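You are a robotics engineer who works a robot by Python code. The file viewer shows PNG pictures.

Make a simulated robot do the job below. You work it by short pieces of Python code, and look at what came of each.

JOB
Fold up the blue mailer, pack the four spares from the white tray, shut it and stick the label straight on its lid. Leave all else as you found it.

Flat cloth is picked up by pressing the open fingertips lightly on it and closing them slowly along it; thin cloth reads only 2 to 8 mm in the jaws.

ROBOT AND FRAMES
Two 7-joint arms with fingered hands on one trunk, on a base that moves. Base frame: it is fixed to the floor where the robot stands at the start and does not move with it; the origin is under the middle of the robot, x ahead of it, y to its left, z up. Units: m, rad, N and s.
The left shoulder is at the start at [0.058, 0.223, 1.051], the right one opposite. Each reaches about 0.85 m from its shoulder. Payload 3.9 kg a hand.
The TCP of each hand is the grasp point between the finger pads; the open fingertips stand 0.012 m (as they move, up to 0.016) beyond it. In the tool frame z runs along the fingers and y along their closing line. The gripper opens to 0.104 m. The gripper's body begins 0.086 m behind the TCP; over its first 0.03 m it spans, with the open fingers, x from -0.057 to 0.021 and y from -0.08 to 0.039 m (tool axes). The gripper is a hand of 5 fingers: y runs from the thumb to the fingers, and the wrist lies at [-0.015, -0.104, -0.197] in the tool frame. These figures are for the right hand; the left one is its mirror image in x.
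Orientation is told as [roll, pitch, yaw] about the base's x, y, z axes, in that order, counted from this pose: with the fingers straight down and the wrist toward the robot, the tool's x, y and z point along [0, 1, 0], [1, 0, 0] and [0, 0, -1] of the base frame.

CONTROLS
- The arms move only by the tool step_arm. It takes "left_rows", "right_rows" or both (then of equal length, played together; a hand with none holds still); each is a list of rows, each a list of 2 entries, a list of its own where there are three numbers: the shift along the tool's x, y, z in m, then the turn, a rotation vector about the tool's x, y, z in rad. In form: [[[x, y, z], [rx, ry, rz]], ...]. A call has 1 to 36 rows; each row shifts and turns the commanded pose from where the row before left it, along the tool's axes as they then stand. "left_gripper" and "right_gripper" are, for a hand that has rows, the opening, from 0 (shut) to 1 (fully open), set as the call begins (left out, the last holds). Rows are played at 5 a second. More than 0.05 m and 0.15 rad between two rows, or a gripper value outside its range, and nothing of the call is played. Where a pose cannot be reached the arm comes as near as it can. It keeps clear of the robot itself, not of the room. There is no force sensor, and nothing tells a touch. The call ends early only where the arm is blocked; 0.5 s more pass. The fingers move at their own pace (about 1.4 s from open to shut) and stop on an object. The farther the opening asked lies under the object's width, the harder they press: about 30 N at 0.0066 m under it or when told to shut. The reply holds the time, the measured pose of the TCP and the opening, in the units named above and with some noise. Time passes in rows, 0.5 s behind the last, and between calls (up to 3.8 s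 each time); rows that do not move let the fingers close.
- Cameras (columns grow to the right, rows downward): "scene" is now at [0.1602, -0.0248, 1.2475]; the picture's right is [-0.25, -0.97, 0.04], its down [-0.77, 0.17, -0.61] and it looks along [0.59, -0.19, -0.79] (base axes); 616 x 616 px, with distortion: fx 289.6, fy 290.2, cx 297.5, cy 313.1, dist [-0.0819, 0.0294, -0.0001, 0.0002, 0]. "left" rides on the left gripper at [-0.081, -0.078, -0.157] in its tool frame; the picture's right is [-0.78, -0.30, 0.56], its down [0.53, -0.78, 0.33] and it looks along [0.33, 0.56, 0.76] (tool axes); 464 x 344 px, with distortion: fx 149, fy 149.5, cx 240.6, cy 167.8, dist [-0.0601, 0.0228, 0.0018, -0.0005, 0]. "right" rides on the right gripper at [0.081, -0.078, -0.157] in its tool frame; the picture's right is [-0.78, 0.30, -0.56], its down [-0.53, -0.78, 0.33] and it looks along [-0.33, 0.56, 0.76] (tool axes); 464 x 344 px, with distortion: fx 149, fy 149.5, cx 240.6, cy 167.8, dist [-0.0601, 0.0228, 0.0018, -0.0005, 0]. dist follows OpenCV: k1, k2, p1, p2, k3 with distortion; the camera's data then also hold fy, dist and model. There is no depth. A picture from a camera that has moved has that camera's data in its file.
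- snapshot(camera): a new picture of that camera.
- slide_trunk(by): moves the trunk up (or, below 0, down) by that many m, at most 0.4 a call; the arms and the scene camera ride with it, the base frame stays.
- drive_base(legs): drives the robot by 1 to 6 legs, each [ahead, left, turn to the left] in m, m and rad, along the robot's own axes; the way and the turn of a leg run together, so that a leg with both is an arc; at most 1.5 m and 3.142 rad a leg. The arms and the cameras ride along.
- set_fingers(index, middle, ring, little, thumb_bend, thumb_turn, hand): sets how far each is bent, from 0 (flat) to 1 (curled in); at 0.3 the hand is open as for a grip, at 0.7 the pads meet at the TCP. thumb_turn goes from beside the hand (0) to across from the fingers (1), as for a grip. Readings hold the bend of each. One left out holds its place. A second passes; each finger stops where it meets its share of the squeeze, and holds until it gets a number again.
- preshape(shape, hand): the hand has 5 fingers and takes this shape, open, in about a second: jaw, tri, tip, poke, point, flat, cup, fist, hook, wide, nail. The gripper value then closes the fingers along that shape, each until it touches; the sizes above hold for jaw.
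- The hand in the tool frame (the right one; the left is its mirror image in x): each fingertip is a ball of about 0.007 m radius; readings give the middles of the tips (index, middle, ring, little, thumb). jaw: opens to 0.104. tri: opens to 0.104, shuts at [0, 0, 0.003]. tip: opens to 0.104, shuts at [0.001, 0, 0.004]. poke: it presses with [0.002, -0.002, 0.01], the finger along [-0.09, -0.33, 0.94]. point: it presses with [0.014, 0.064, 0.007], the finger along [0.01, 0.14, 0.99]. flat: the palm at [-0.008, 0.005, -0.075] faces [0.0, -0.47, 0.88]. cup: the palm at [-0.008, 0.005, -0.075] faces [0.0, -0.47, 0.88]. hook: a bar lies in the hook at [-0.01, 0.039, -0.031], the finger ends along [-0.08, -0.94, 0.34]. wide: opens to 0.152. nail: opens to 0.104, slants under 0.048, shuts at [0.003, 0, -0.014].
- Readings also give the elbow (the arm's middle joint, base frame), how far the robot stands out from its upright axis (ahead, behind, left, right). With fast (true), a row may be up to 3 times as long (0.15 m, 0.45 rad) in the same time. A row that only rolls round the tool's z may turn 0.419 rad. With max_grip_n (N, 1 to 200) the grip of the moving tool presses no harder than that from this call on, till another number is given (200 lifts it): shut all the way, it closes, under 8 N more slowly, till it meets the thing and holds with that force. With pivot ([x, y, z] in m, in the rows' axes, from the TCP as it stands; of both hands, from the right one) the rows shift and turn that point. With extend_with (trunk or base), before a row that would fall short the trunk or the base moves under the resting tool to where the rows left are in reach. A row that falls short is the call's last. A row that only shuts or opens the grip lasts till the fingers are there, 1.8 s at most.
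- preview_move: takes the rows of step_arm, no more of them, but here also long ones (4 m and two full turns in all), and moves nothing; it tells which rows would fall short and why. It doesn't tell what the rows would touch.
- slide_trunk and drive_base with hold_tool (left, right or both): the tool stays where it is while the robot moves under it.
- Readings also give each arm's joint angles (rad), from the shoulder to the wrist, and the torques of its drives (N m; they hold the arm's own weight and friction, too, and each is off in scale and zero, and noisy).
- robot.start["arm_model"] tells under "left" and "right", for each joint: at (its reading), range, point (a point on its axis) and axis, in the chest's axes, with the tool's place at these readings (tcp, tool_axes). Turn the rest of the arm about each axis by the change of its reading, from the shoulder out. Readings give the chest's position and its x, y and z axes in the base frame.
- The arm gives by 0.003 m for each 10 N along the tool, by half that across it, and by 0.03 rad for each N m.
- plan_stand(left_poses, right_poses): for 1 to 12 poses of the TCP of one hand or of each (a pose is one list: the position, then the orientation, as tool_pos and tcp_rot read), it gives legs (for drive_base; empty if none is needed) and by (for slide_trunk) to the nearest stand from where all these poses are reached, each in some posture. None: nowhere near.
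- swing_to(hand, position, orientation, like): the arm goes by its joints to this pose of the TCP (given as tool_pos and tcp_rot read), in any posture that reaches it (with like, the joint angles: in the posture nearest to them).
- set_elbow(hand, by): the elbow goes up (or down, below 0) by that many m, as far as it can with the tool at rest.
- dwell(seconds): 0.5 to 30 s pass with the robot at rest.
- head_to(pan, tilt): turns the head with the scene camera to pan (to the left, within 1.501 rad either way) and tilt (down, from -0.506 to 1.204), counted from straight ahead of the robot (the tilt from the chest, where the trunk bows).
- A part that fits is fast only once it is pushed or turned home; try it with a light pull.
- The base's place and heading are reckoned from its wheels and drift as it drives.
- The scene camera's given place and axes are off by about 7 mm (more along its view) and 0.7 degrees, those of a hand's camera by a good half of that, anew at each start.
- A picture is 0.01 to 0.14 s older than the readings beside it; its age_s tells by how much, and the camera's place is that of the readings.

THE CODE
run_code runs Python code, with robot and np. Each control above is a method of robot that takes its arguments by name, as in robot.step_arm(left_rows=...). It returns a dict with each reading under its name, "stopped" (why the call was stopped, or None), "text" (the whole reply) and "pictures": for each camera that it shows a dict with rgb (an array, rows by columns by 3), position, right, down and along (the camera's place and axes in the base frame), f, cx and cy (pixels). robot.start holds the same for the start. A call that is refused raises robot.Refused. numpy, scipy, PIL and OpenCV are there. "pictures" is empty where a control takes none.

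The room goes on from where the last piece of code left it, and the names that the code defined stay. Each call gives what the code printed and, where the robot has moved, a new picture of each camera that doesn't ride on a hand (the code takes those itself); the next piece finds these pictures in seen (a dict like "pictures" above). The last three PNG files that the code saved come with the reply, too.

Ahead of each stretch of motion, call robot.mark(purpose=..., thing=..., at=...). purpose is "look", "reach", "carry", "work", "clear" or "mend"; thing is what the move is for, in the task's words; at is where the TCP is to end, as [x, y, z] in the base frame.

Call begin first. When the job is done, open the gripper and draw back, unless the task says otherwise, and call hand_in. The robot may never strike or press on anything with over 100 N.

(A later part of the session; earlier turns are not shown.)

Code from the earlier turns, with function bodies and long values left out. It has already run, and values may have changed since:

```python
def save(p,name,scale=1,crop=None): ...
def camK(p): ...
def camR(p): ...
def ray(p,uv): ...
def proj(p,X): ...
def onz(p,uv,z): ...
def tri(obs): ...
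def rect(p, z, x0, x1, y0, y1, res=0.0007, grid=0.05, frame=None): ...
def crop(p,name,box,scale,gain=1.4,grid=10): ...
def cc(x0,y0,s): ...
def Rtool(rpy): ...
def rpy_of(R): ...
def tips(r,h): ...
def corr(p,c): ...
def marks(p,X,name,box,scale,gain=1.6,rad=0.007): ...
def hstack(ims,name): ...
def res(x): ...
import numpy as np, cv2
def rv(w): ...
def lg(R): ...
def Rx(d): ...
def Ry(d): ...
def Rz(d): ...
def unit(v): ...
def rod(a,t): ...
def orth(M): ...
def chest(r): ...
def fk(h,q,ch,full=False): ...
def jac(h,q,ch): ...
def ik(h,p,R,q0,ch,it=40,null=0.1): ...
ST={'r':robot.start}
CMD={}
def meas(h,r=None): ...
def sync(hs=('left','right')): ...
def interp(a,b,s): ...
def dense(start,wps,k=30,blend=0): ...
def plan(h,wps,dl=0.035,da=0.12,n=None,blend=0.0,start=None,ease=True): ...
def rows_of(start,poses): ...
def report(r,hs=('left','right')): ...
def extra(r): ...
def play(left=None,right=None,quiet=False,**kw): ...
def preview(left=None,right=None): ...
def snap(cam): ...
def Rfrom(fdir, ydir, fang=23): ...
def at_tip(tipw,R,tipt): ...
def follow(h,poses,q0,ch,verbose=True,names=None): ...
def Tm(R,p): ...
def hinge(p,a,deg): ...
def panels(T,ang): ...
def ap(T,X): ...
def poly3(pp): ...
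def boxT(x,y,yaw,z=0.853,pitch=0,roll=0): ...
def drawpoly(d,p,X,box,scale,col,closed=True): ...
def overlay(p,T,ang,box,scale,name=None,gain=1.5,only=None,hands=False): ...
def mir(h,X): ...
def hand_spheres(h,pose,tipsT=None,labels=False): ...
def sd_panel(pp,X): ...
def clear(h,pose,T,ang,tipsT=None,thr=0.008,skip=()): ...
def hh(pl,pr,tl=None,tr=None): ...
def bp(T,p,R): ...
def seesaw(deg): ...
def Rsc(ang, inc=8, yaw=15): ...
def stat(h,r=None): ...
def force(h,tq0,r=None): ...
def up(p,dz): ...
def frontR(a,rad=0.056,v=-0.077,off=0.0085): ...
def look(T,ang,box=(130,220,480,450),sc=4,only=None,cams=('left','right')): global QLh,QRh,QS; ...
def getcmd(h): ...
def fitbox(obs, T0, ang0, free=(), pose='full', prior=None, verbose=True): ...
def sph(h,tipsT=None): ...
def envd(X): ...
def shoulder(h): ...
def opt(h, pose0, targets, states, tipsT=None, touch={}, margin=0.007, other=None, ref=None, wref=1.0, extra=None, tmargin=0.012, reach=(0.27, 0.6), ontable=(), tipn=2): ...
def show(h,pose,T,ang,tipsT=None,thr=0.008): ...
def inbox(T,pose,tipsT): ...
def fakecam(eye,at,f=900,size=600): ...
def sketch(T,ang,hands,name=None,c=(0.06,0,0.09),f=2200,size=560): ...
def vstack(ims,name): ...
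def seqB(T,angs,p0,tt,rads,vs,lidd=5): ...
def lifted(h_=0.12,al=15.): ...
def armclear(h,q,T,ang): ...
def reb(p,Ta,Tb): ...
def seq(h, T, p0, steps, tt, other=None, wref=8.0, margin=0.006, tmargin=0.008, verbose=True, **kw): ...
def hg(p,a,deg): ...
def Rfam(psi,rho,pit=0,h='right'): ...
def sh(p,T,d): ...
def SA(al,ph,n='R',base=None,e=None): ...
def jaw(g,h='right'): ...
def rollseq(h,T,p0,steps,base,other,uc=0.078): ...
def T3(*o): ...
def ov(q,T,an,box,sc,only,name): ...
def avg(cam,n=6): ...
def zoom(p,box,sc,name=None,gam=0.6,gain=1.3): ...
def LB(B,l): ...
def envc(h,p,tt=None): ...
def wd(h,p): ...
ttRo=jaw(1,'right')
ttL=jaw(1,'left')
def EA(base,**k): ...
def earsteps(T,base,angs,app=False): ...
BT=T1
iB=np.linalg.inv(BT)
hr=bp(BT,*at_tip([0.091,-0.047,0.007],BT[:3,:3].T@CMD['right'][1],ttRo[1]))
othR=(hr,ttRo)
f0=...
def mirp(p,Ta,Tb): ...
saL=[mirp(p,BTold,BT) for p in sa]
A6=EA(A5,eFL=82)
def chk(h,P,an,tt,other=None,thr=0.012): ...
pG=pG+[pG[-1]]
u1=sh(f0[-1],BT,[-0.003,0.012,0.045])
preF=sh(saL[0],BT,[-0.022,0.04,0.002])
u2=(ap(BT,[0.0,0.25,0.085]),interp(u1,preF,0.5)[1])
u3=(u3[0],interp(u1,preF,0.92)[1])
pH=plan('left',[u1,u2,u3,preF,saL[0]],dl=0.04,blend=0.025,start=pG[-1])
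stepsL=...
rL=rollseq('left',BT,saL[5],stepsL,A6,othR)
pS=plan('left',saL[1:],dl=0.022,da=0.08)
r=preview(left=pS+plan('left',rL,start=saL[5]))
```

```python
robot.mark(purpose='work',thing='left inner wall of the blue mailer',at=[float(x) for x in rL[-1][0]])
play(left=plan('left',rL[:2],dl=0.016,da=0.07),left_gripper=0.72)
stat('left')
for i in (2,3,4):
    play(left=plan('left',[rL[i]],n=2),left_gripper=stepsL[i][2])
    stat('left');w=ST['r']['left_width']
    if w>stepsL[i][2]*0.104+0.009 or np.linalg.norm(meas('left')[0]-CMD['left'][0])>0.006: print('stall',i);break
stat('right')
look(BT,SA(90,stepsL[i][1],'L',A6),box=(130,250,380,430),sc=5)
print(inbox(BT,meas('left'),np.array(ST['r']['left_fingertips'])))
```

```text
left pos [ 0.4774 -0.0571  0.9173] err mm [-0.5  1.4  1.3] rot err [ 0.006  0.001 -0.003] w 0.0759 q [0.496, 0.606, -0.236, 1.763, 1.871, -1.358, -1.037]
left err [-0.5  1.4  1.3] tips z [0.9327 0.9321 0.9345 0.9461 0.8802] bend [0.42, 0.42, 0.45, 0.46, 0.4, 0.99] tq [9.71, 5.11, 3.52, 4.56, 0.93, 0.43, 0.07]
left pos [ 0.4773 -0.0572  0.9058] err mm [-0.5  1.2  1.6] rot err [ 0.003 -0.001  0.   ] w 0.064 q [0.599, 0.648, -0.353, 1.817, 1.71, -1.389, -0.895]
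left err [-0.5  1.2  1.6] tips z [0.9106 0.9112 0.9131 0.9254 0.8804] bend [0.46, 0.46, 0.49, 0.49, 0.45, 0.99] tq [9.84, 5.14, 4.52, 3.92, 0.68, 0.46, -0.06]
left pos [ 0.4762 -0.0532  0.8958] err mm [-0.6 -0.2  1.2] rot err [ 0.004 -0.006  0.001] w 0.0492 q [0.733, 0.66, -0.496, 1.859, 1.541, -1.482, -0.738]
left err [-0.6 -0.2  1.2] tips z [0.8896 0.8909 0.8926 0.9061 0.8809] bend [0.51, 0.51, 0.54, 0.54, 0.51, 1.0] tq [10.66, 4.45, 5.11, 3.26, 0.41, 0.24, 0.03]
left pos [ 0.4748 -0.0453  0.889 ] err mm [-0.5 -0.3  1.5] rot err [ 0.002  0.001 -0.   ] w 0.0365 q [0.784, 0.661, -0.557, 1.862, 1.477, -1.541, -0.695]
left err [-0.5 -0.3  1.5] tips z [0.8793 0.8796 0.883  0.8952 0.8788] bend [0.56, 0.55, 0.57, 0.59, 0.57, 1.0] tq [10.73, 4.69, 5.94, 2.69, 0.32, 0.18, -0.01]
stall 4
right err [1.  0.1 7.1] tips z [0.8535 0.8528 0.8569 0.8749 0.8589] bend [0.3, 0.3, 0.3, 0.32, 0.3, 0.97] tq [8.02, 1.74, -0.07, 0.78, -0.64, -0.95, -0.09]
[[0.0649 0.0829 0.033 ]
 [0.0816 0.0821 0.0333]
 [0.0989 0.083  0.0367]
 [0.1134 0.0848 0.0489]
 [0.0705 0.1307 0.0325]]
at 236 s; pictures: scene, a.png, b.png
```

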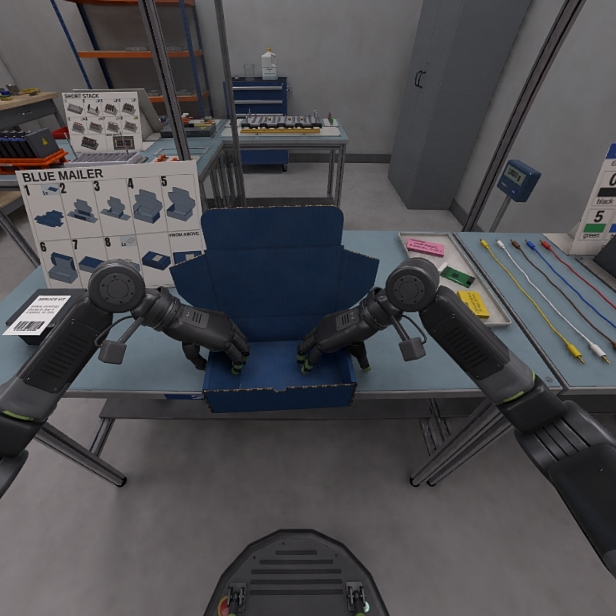

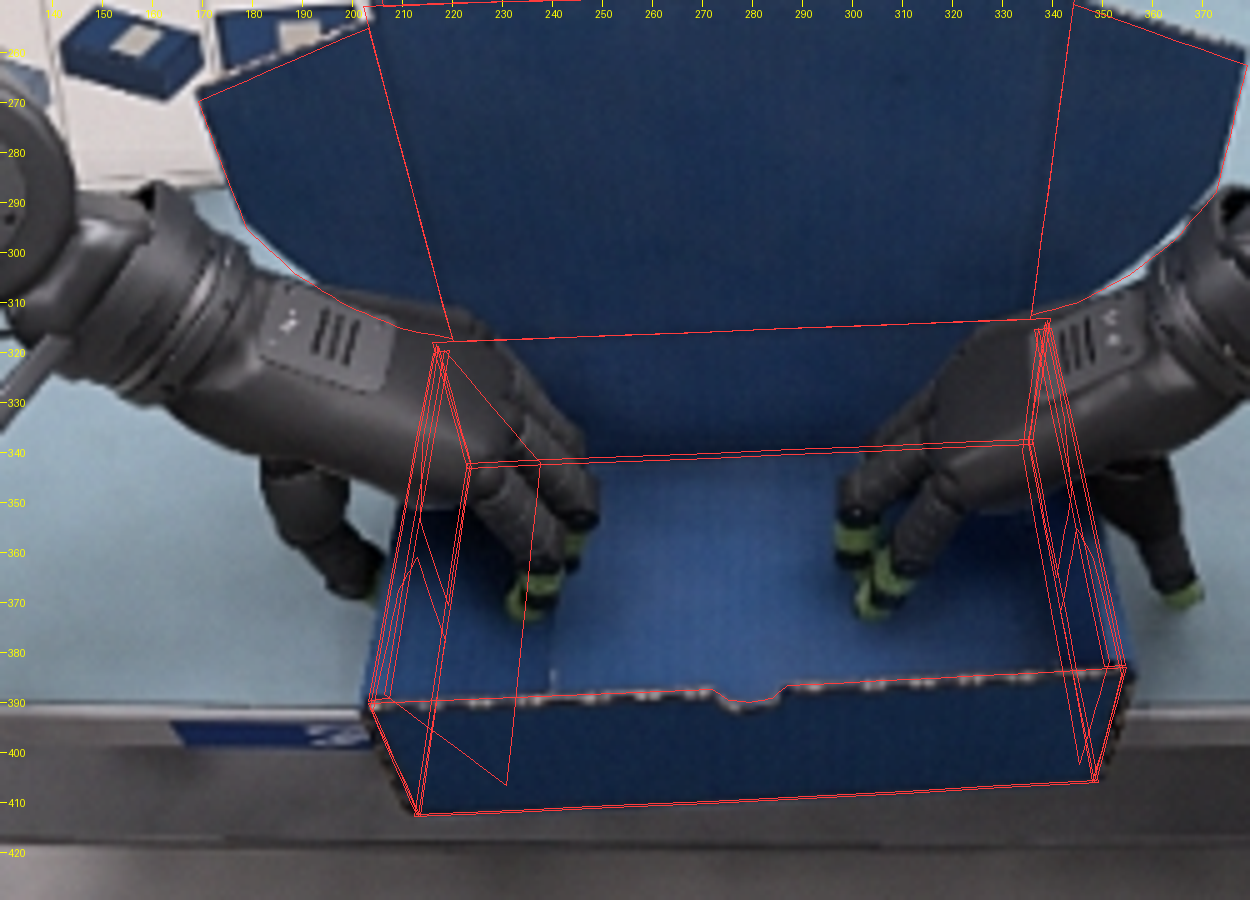

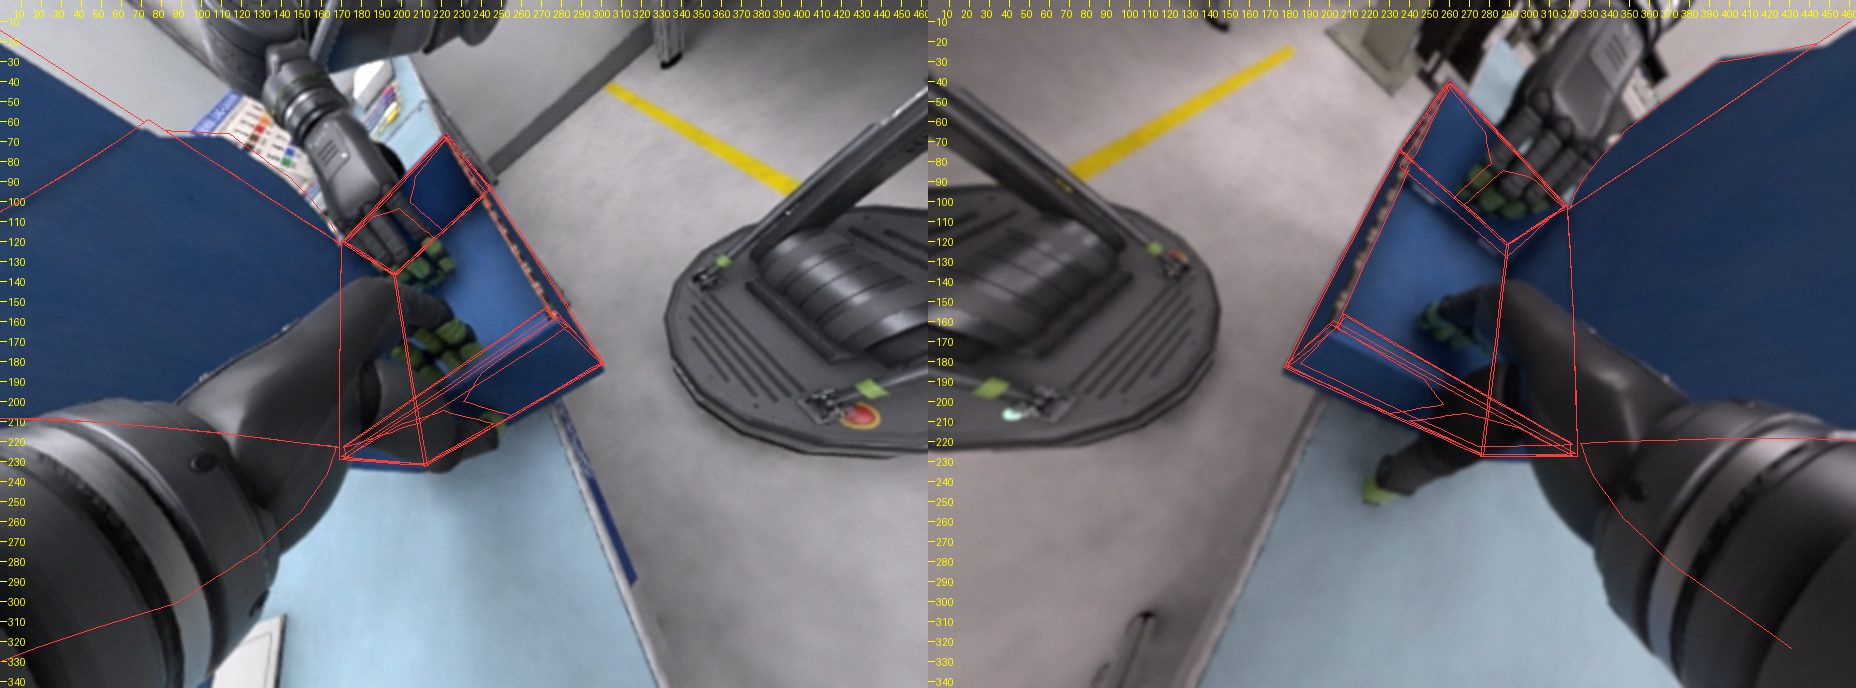

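```python
pfL=sh(rL[5],BT,[0,0.0,-0.001])
play(left=plan('left',[pfL],n=4)+[pfL]*4,left_gripper=0.0)
stat('left');stat('right');print(ST['r']['left_fingertips'])
print(inbox(BT,meas('left'),np.array(ST['r']['left_fingertips'])))
QS=snap('scene');QLh=snap('left');QRh=snap('right')
zoom(QS,(180,300,280,420),9,'a.png')
hstack([zoom(QLh,(190,130,310,240),7),zoom(QRh,(225,30,345,140),7)],'b.png')
```

```text
left pos [ 0.474  -0.0383  0.8859] err mm [ 0.4 -2.2  5.8] rot err [-0.014 -0.007 -0.004] w 0.0215 q [0.787, 0.67, -0.56, 1.85, 1.485, -1.553, -0.73]
left err [ 0.4 -2.2  5.8] tips z [0.8767 0.8772 0.8812 0.8915 0.8772] bend [0.63, 0.62, 0.63, 0.65, 0.62, 1.0] tq [7.13, 5.46, 2.78, 1.18, -0.5, -0.57, -0.1]
right err [0.8 0.1 7.3] tips z [0.8534 0.8528 0.8569 0.875  0.8594] bend [0.3, 0.3, 0.3, 0.32, 0.3, 0.97] tq [7.77, 1.84, -0.08, 1.03, -0.44, -1.09, -0.07]
[[-0.0064, 0.0181, 0.0028], [0.0107, 0.0182, 0.0024], [0.0274, 0.0173, -0.0015], [0.0418, 0.0155, -0.0118], [-0.0015, -0.0136, 0.0012]]
[[0.0642 0.0974 0.0304]
 [0.0813 0.0969 0.0309]
 [0.098  0.0976 0.0349]
 [0.1124 0.0994 0.0452]
 [0.0698 0.129  0.0309]]
at 239 s; pictures: scene, a.png, b.png
```

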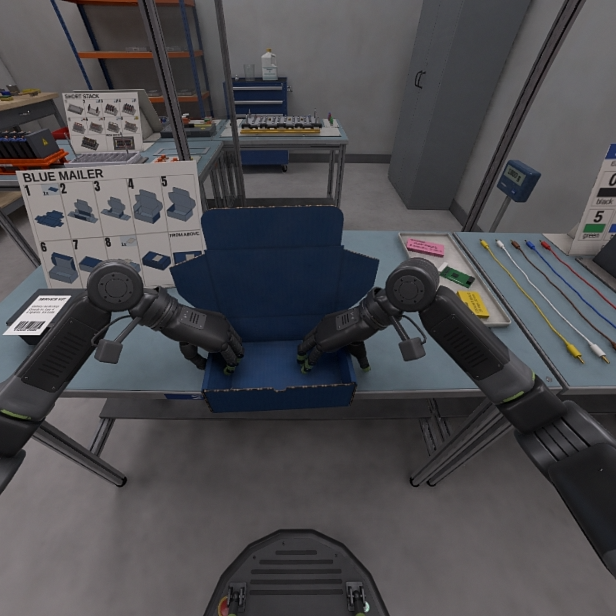

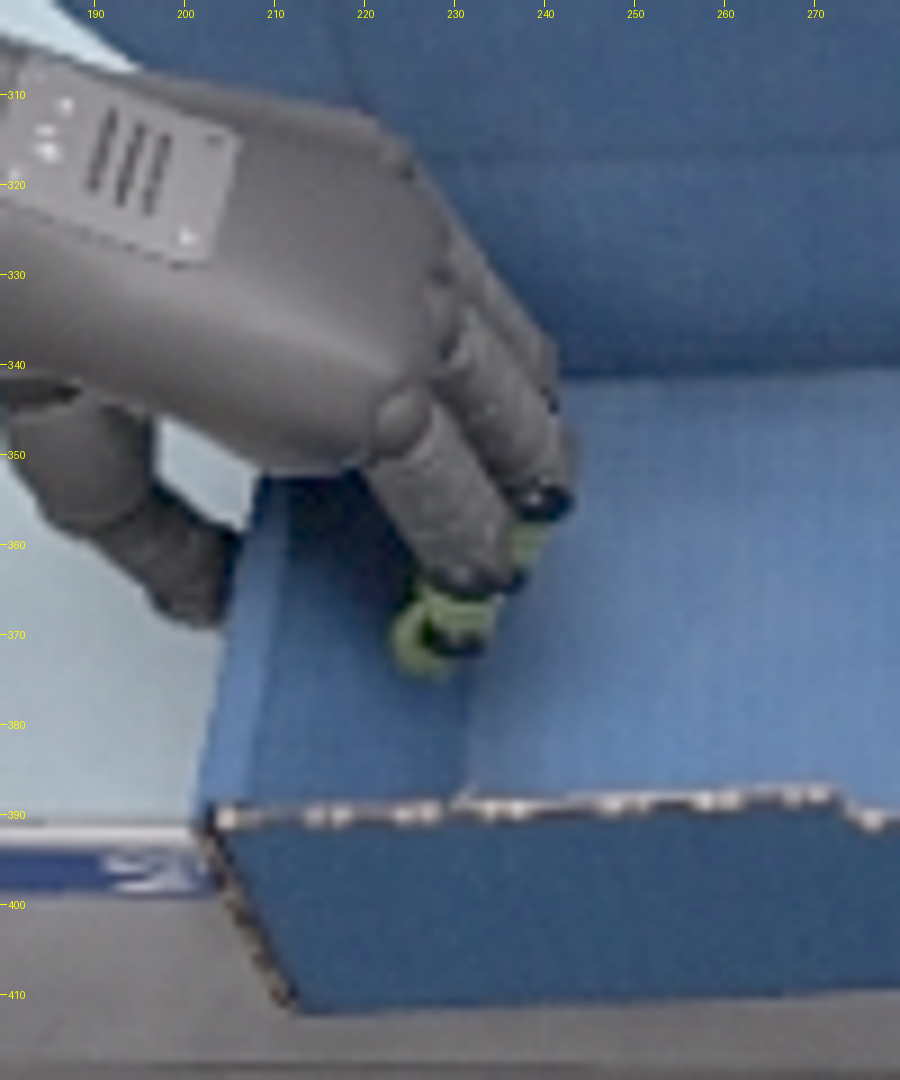

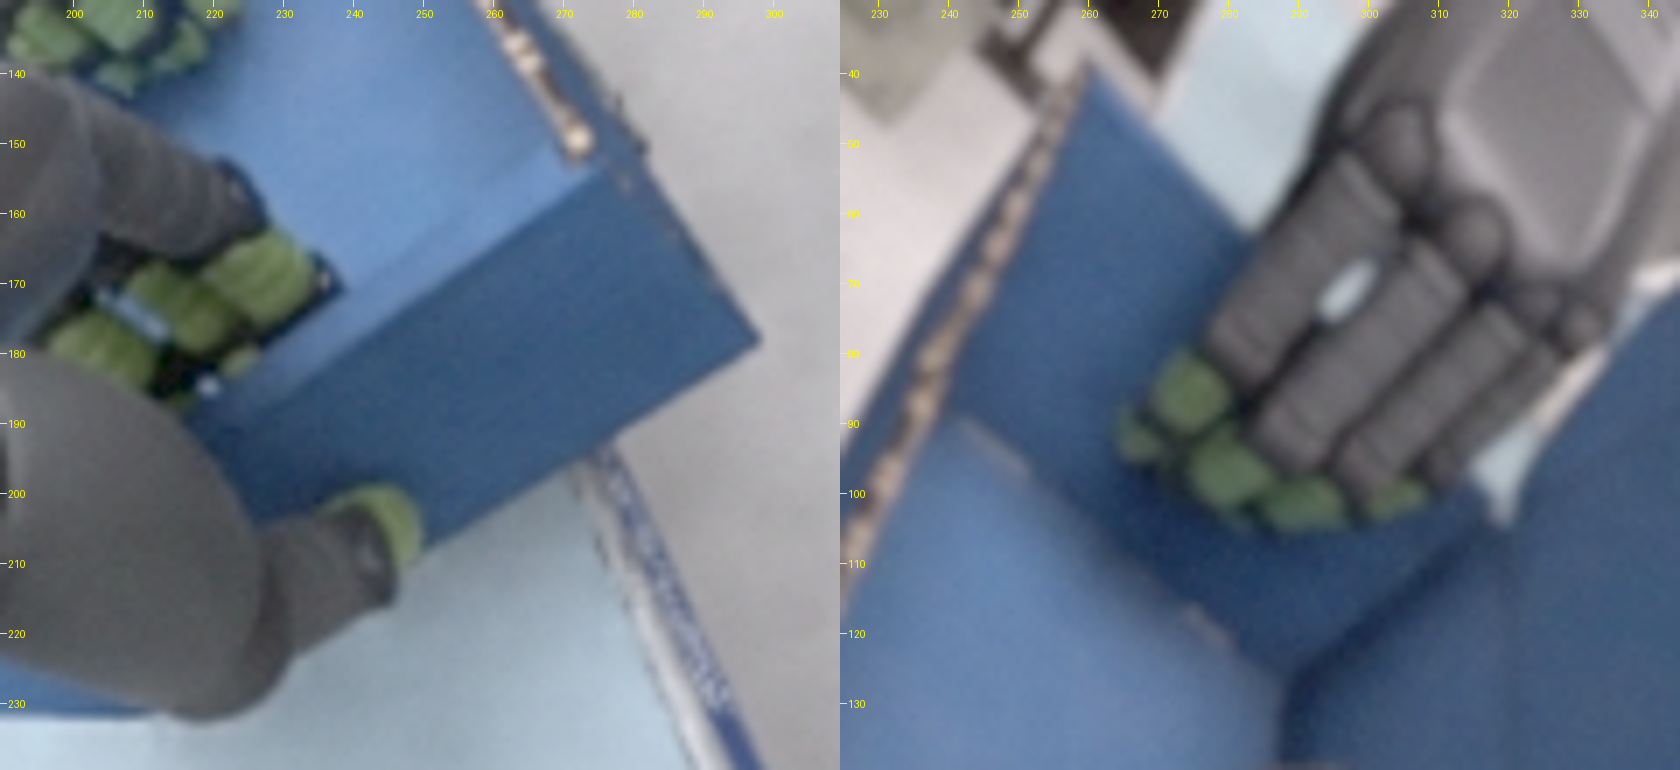

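```python
p_=up(CMD['left'],0.005)
play(left=plan('left',[p_],n=2)+[p_]*3)
stat('left');print(ST['r']['left_fingertips'])
print(inbox(BT,meas('left'),np.array(ST['r']['left_fingertips'])))
QS=snap('scene');QLh=snap('left');QRh=snap('right')
zoom(QS,(180,300,280,420),9,'a.png')
hstack([zoom(QLh,(190,130,310,240),7),zoom(QRh,(225,30,345,140),7)],'b.png')
```

```text
left pos [ 0.474  -0.0379  0.8863] err mm [ 0.4 -1.8  1.2] rot err [-0.014 -0.005 -0.004] w 0.0206 q [0.791, 0.672, -0.56, 1.85, 1.489, -1.557, -0.726]
left err [ 0.4 -1.8  1.2] tips z [0.8771 0.8776 0.8815 0.8918 0.8776] bend [0.62, 0.62, 0.63, 0.65, 0.62, 1.0] tq [9.61, 5.92, 4.71, 1.93, -0.14, -0.27, -0.06]
[[-0.0064, 0.0181, 0.0028], [0.0107, 0.0182, 0.0024], [0.0274, 0.0173, -0.0015], [0.0418, 0.0155, -0.0118], [-0.0015, -0.0136, 0.0012]]
[[0.0643 0.0978 0.0308]
 [0.0814 0.0973 0.0313]
 [0.0981 0.098  0.0352]
 [0.1125 0.0998 0.0455]
 [0.0699 0.1294 0.0313]]
at 240 s; pictures: scene, a.png, b.png
```

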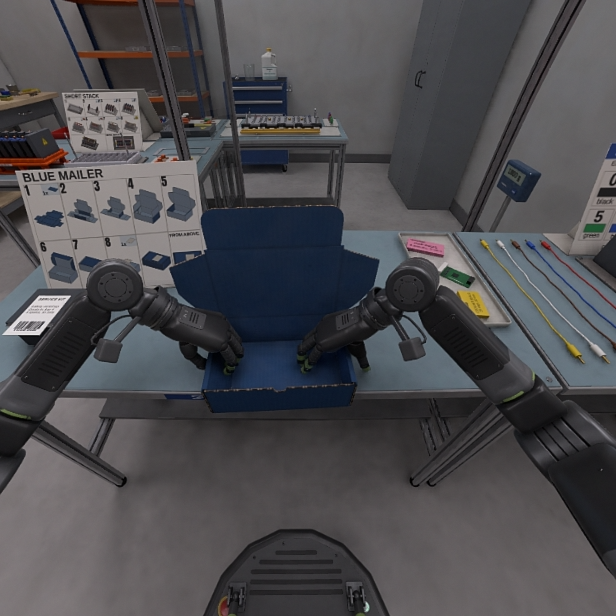

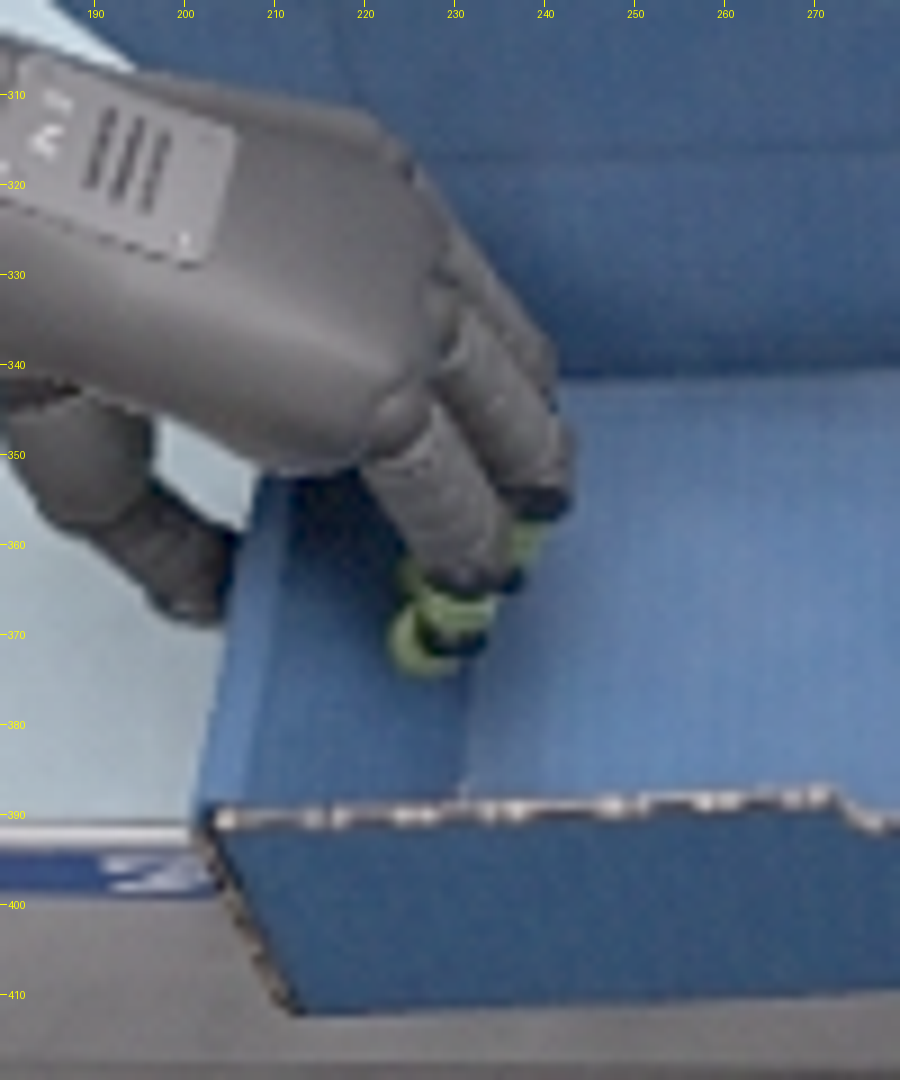

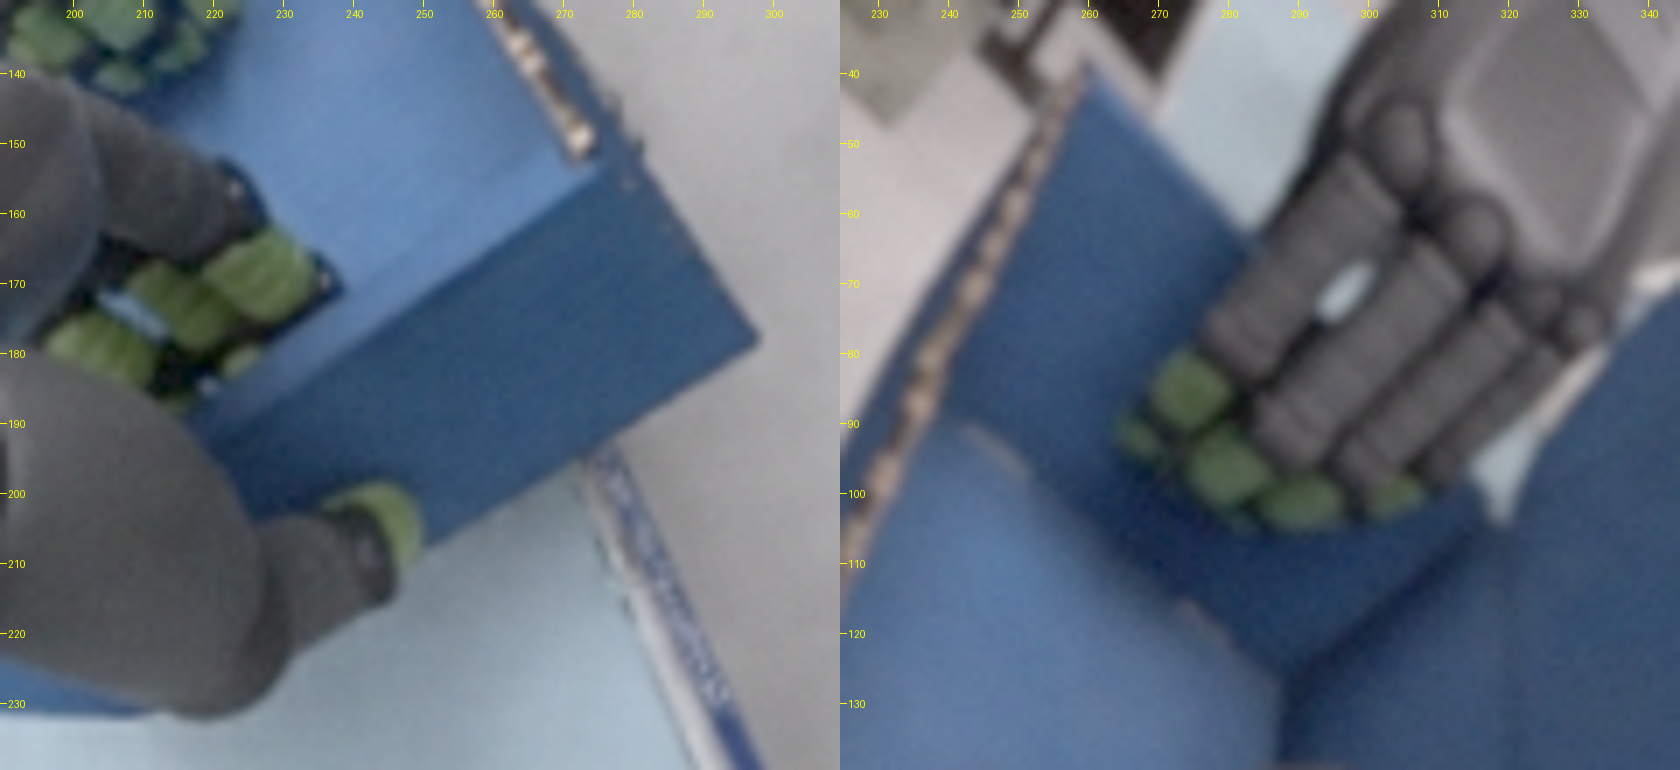

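```python
play(left=[CMD['left']]*5,left_gripper=0.0,max_grip_n=200)
stat('left');print(ST['r']['left_fingertips'])
print(inbox(BT,meas('left'),np.array(ST['r']['left_fingertips'])))
QS=snap('scene');QLh=snap('left');QRh=snap('right')
zoom(QS,(180,300,280,420),9,'a.png')
hstack([zoom(QLh,(190,130,310,240),7),zoom(QRh,(225,30,345,140),7)],'b.png')
```

```text
left pos [ 0.474  -0.0379  0.8863] err mm [ 0.4 -1.8  1.2] rot err [-0.014 -0.005 -0.004] w 0.0205 q [0.791, 0.672, -0.56, 1.85, 1.489, -1.557, -0.726]
left err [ 0.4 -1.8  1.2] tips z [0.8771 0.8776 0.8815 0.8918 0.8776] bend [0.62, 0.62, 0.63, 0.65, 0.62, 1.0] tq [9.7, 5.52, 4.66, 2.03, -0.11, -0.26, -0.06]
[[-0.0064, 0.0181, 0.0028], [0.0107, 0.0182, 0.0024], [0.0274, 0.0173, -0.0015], [0.0418, 0.0155, -0.0118], [-0.0015, -0.0136, 0.0012]]
[[0.0643 0.0978 0.0308]
 [0.0814 0.0973 0.0313]
 [0.0981 0.098  0.0352]
 [0.1125 0.0998 0.0455]
 [0.0699 0.1294 0.0313]]
at 242 s; pictures: scene, a.png, b.png
```

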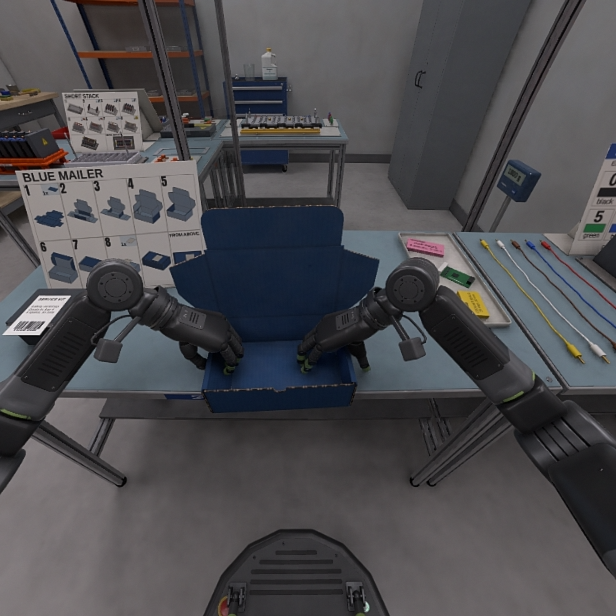

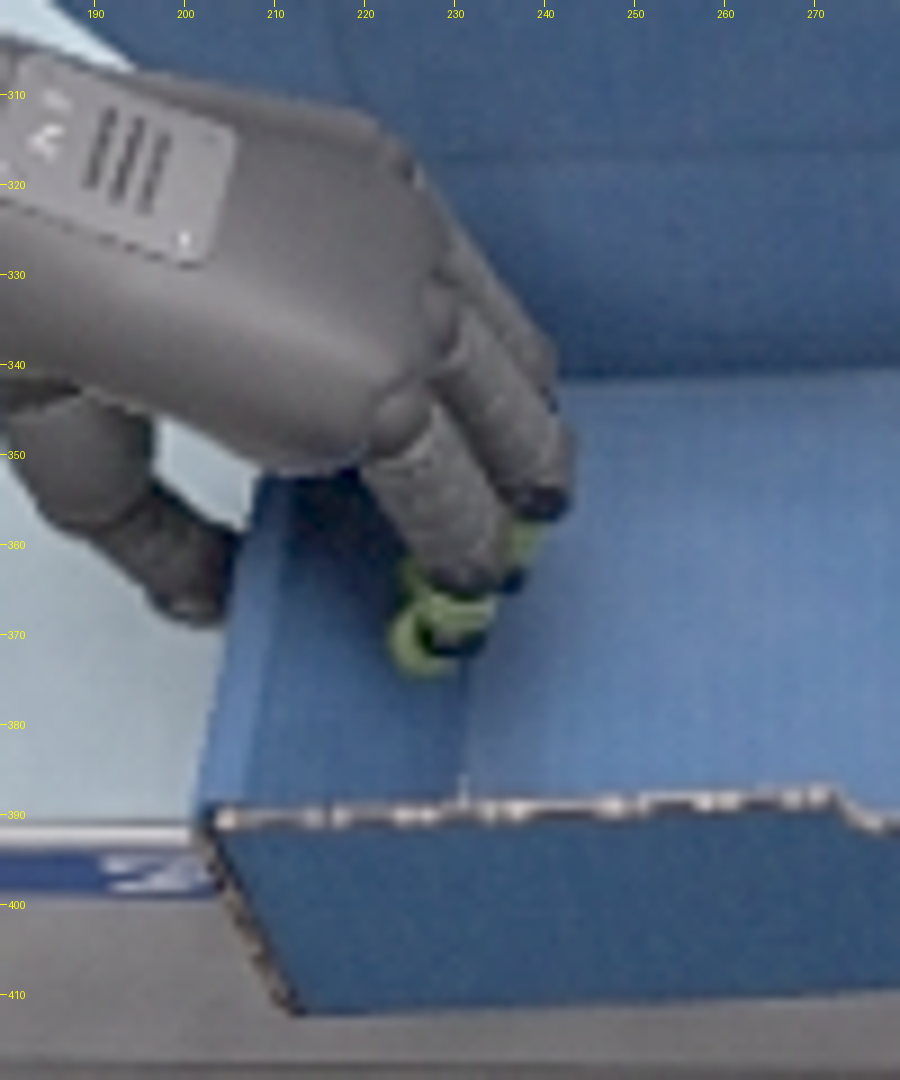

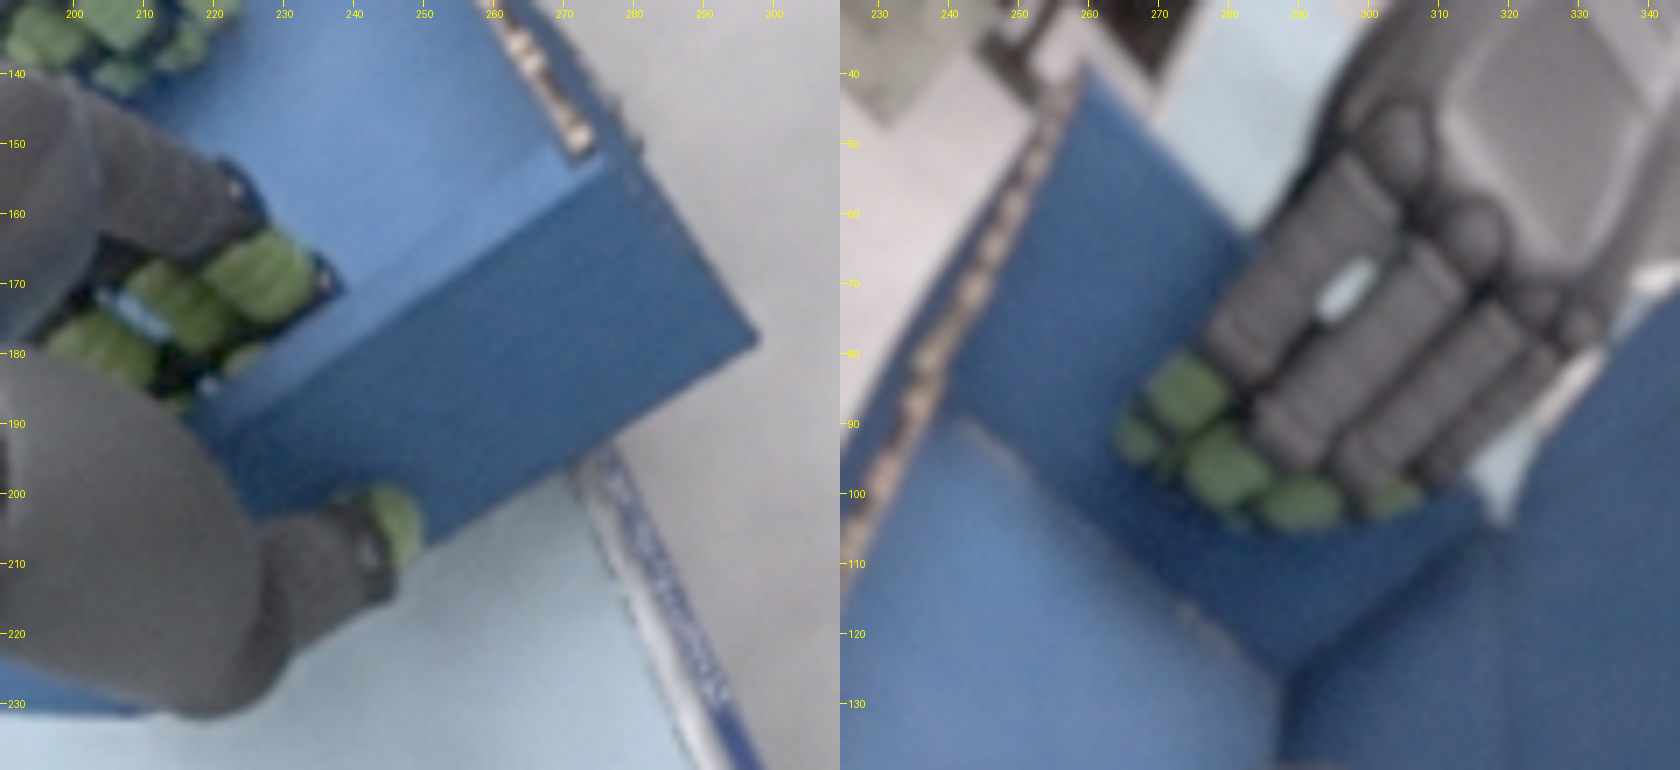

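```python
ttn=np.array(ST['r']['left_fingertips']);c0=CMD['left'];th=c0[0]+c0[1]@ttn[4]
def tilt(c0,piv,deg):
    Q=BT[:3,:3]@Rx(deg)@BT[:3,:3].T;return (piv+Q@(c0[0]-piv),Q@c0[1])
pt_=sh(tilt(c0,th,-12),BT,[0,0.002,0.0005])
print(inbox(BT,c0,ttn)[[1,4]],inbox(BT,pt_,ttn)[[1,4]],show('left',pt_,BT,SA(90,168,'L',A6),ttn))
play(left=plan('left',[pt_],n=4)+[pt_])
stat('left');print(ST['r']['left_fingertips'])
print(inbox(BT,meas('left'),np.array(ST['r']['left_fingertips'])))
QS=snap('scene');QLh=snap('left');QRh=snap('right')
zoom(QS,(180,300,280,420),9,'a.png')
hstack([zoom(QLh,(190,130,310,240),7),zoom(QRh,(225,30,345,140),7)],'b.png')
```

```text
[[0.0813 0.0992 0.0298]
 [0.0698 0.1313 0.0303]] [[0.0813 0.1018 0.037 ]
 [0.0698 0.1333 0.0308]] eFL:t 4 eBL:f3 6 sL:t 4 bL:f3 1 iL:f3 -5
left pos [ 0.472  -0.0323  0.886 ] err mm [-1.1  1.3 -2.4] rot err [ 0.002  0.001 -0.006] w 0.013 q [0.668, 0.702, -0.442, 1.819, 1.625, -1.466, -0.866]
left err [-1.1  1.3 -2.4] tips z [0.879  0.8785 0.882  0.8937 0.877 ] bend [0.69, 0.68, 0.68, 0.67, 0.65, 1.0] tq [13.16, 3.45, 7.07, 4.47, 1.56, 1.37, 0.09]
[[-0.0041, 0.0107, 0.0025], [0.0111, 0.0109, 0.0031], [0.0277, 0.0121, -0.0002], [0.0427, 0.0129, -0.0119], [0.0002, -0.0079, 0.0002]]
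[[0.0658 0.1108 0.0327]
 [0.081  0.1101 0.0322]
 [0.0976 0.1093 0.0357]
 [0.1126 0.1108 0.0474]
 [0.0706 0.1294 0.0307]]
at 243 s; pictures: scene, a.png, b.png
```

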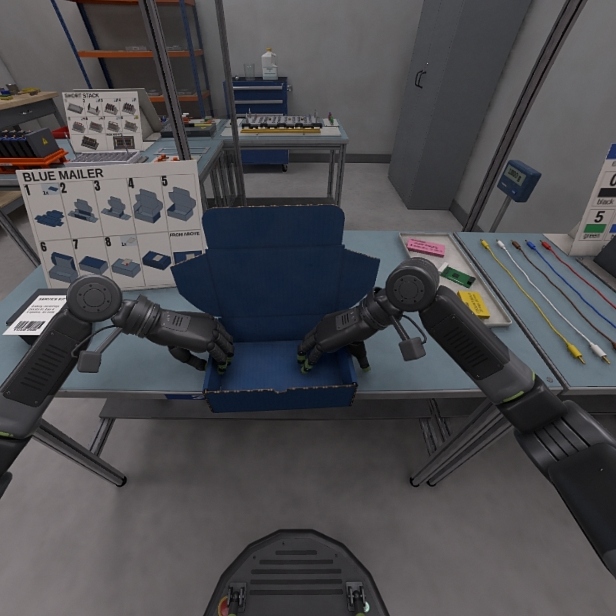

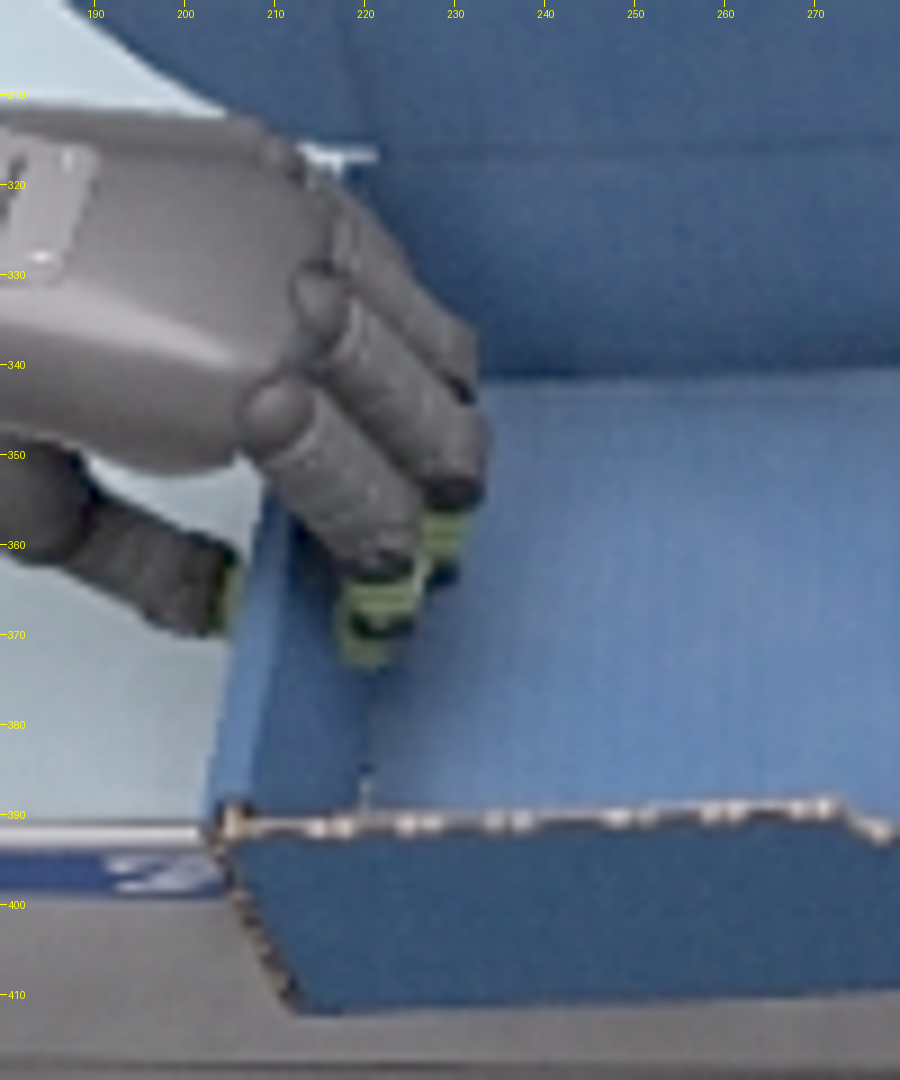

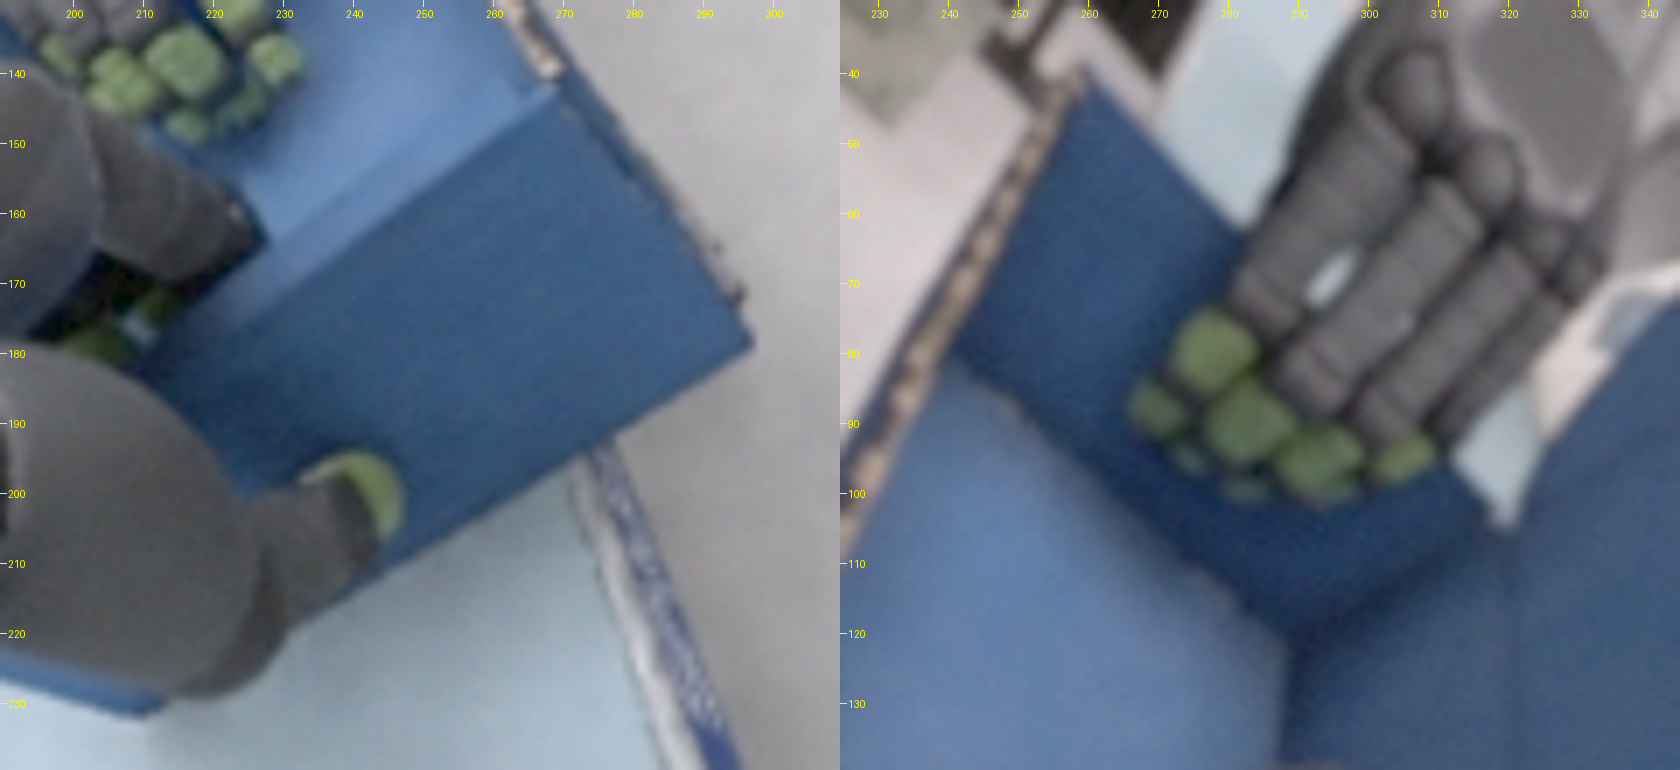

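```python
ttn=np.array(ST['r']['left_fingertips']);c0=CMD['left'];th=c0[0]+c0[1]@ttn[4]
pt_=sh(tilt(c0,th,18),BT,[0,-0.0015,-0.008])
print(inbox(BT,c0,ttn)[[1,4]],inbox(BT,pt_,ttn)[[1,4]],show('left',pt_,BT,SA(90,180,'L',A6),ttn),hh(pt_,CMD['right'],ttn,ttRo))
play(left=plan('left',[pt_],n=4)+[pt_])
stat('left');print(ST['r']['left_fingertips'])
print(inbox(BT,meas('left'),np.array(ST['r']['left_fingertips'])))
QS=snap('scene');QLh=snap('left');QRh=snap('right')
zoom(QS,(180,300,280,420),9,'a.png')
hstack([zoom(QLh,(190,130,310,240),7),zoom(QRh,(225,30,345,140),7)],'b.png')
```

```text
[[0.0819 0.1088 0.0346]
 [0.0713 0.1279 0.0331]] [[0.0819 0.1077 0.0206]
 [0.0713 0.1264 0.0251]] eFL:t -3 eBL:f1 6 sL:t -3 bL:t 8 iL:f0 -1 ('f2', 'f3', 123)
left pos [ 0.4735 -0.0333  0.8848] err mm [0.1 2.  6.9] rot err [-0.006 -0.011  0.001] w 0.0103 q [0.848, 0.658, -0.625, 1.857, 1.421, -1.613, -0.67]
left err [0.1 2.  6.9] tips z [0.8757 0.8745 0.8795 0.8911 0.878 ] bend [0.7, 0.69, 0.7, 0.7, 0.66, 1.0] tq [6.88, 2.5, 2.11, 1.06, -0.33, 0.71, -0.15]
[[-0.0049, 0.009, 0.0014], [0.0109, 0.0097, 0.0027], [0.0273, 0.0105, -0.0023], [0.0423, 0.0107, -0.0138], [-0.0004, -0.0103, 0.0006]]
[[0.0664 0.1117 0.0294]
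 [0.0822 0.1108 0.0282]
 [0.0986 0.1093 0.0332]
 [0.1134 0.108  0.0448]
 [0.0713 0.1308 0.0317]]
at 245 s; pictures: scene, a.png, b.png
```

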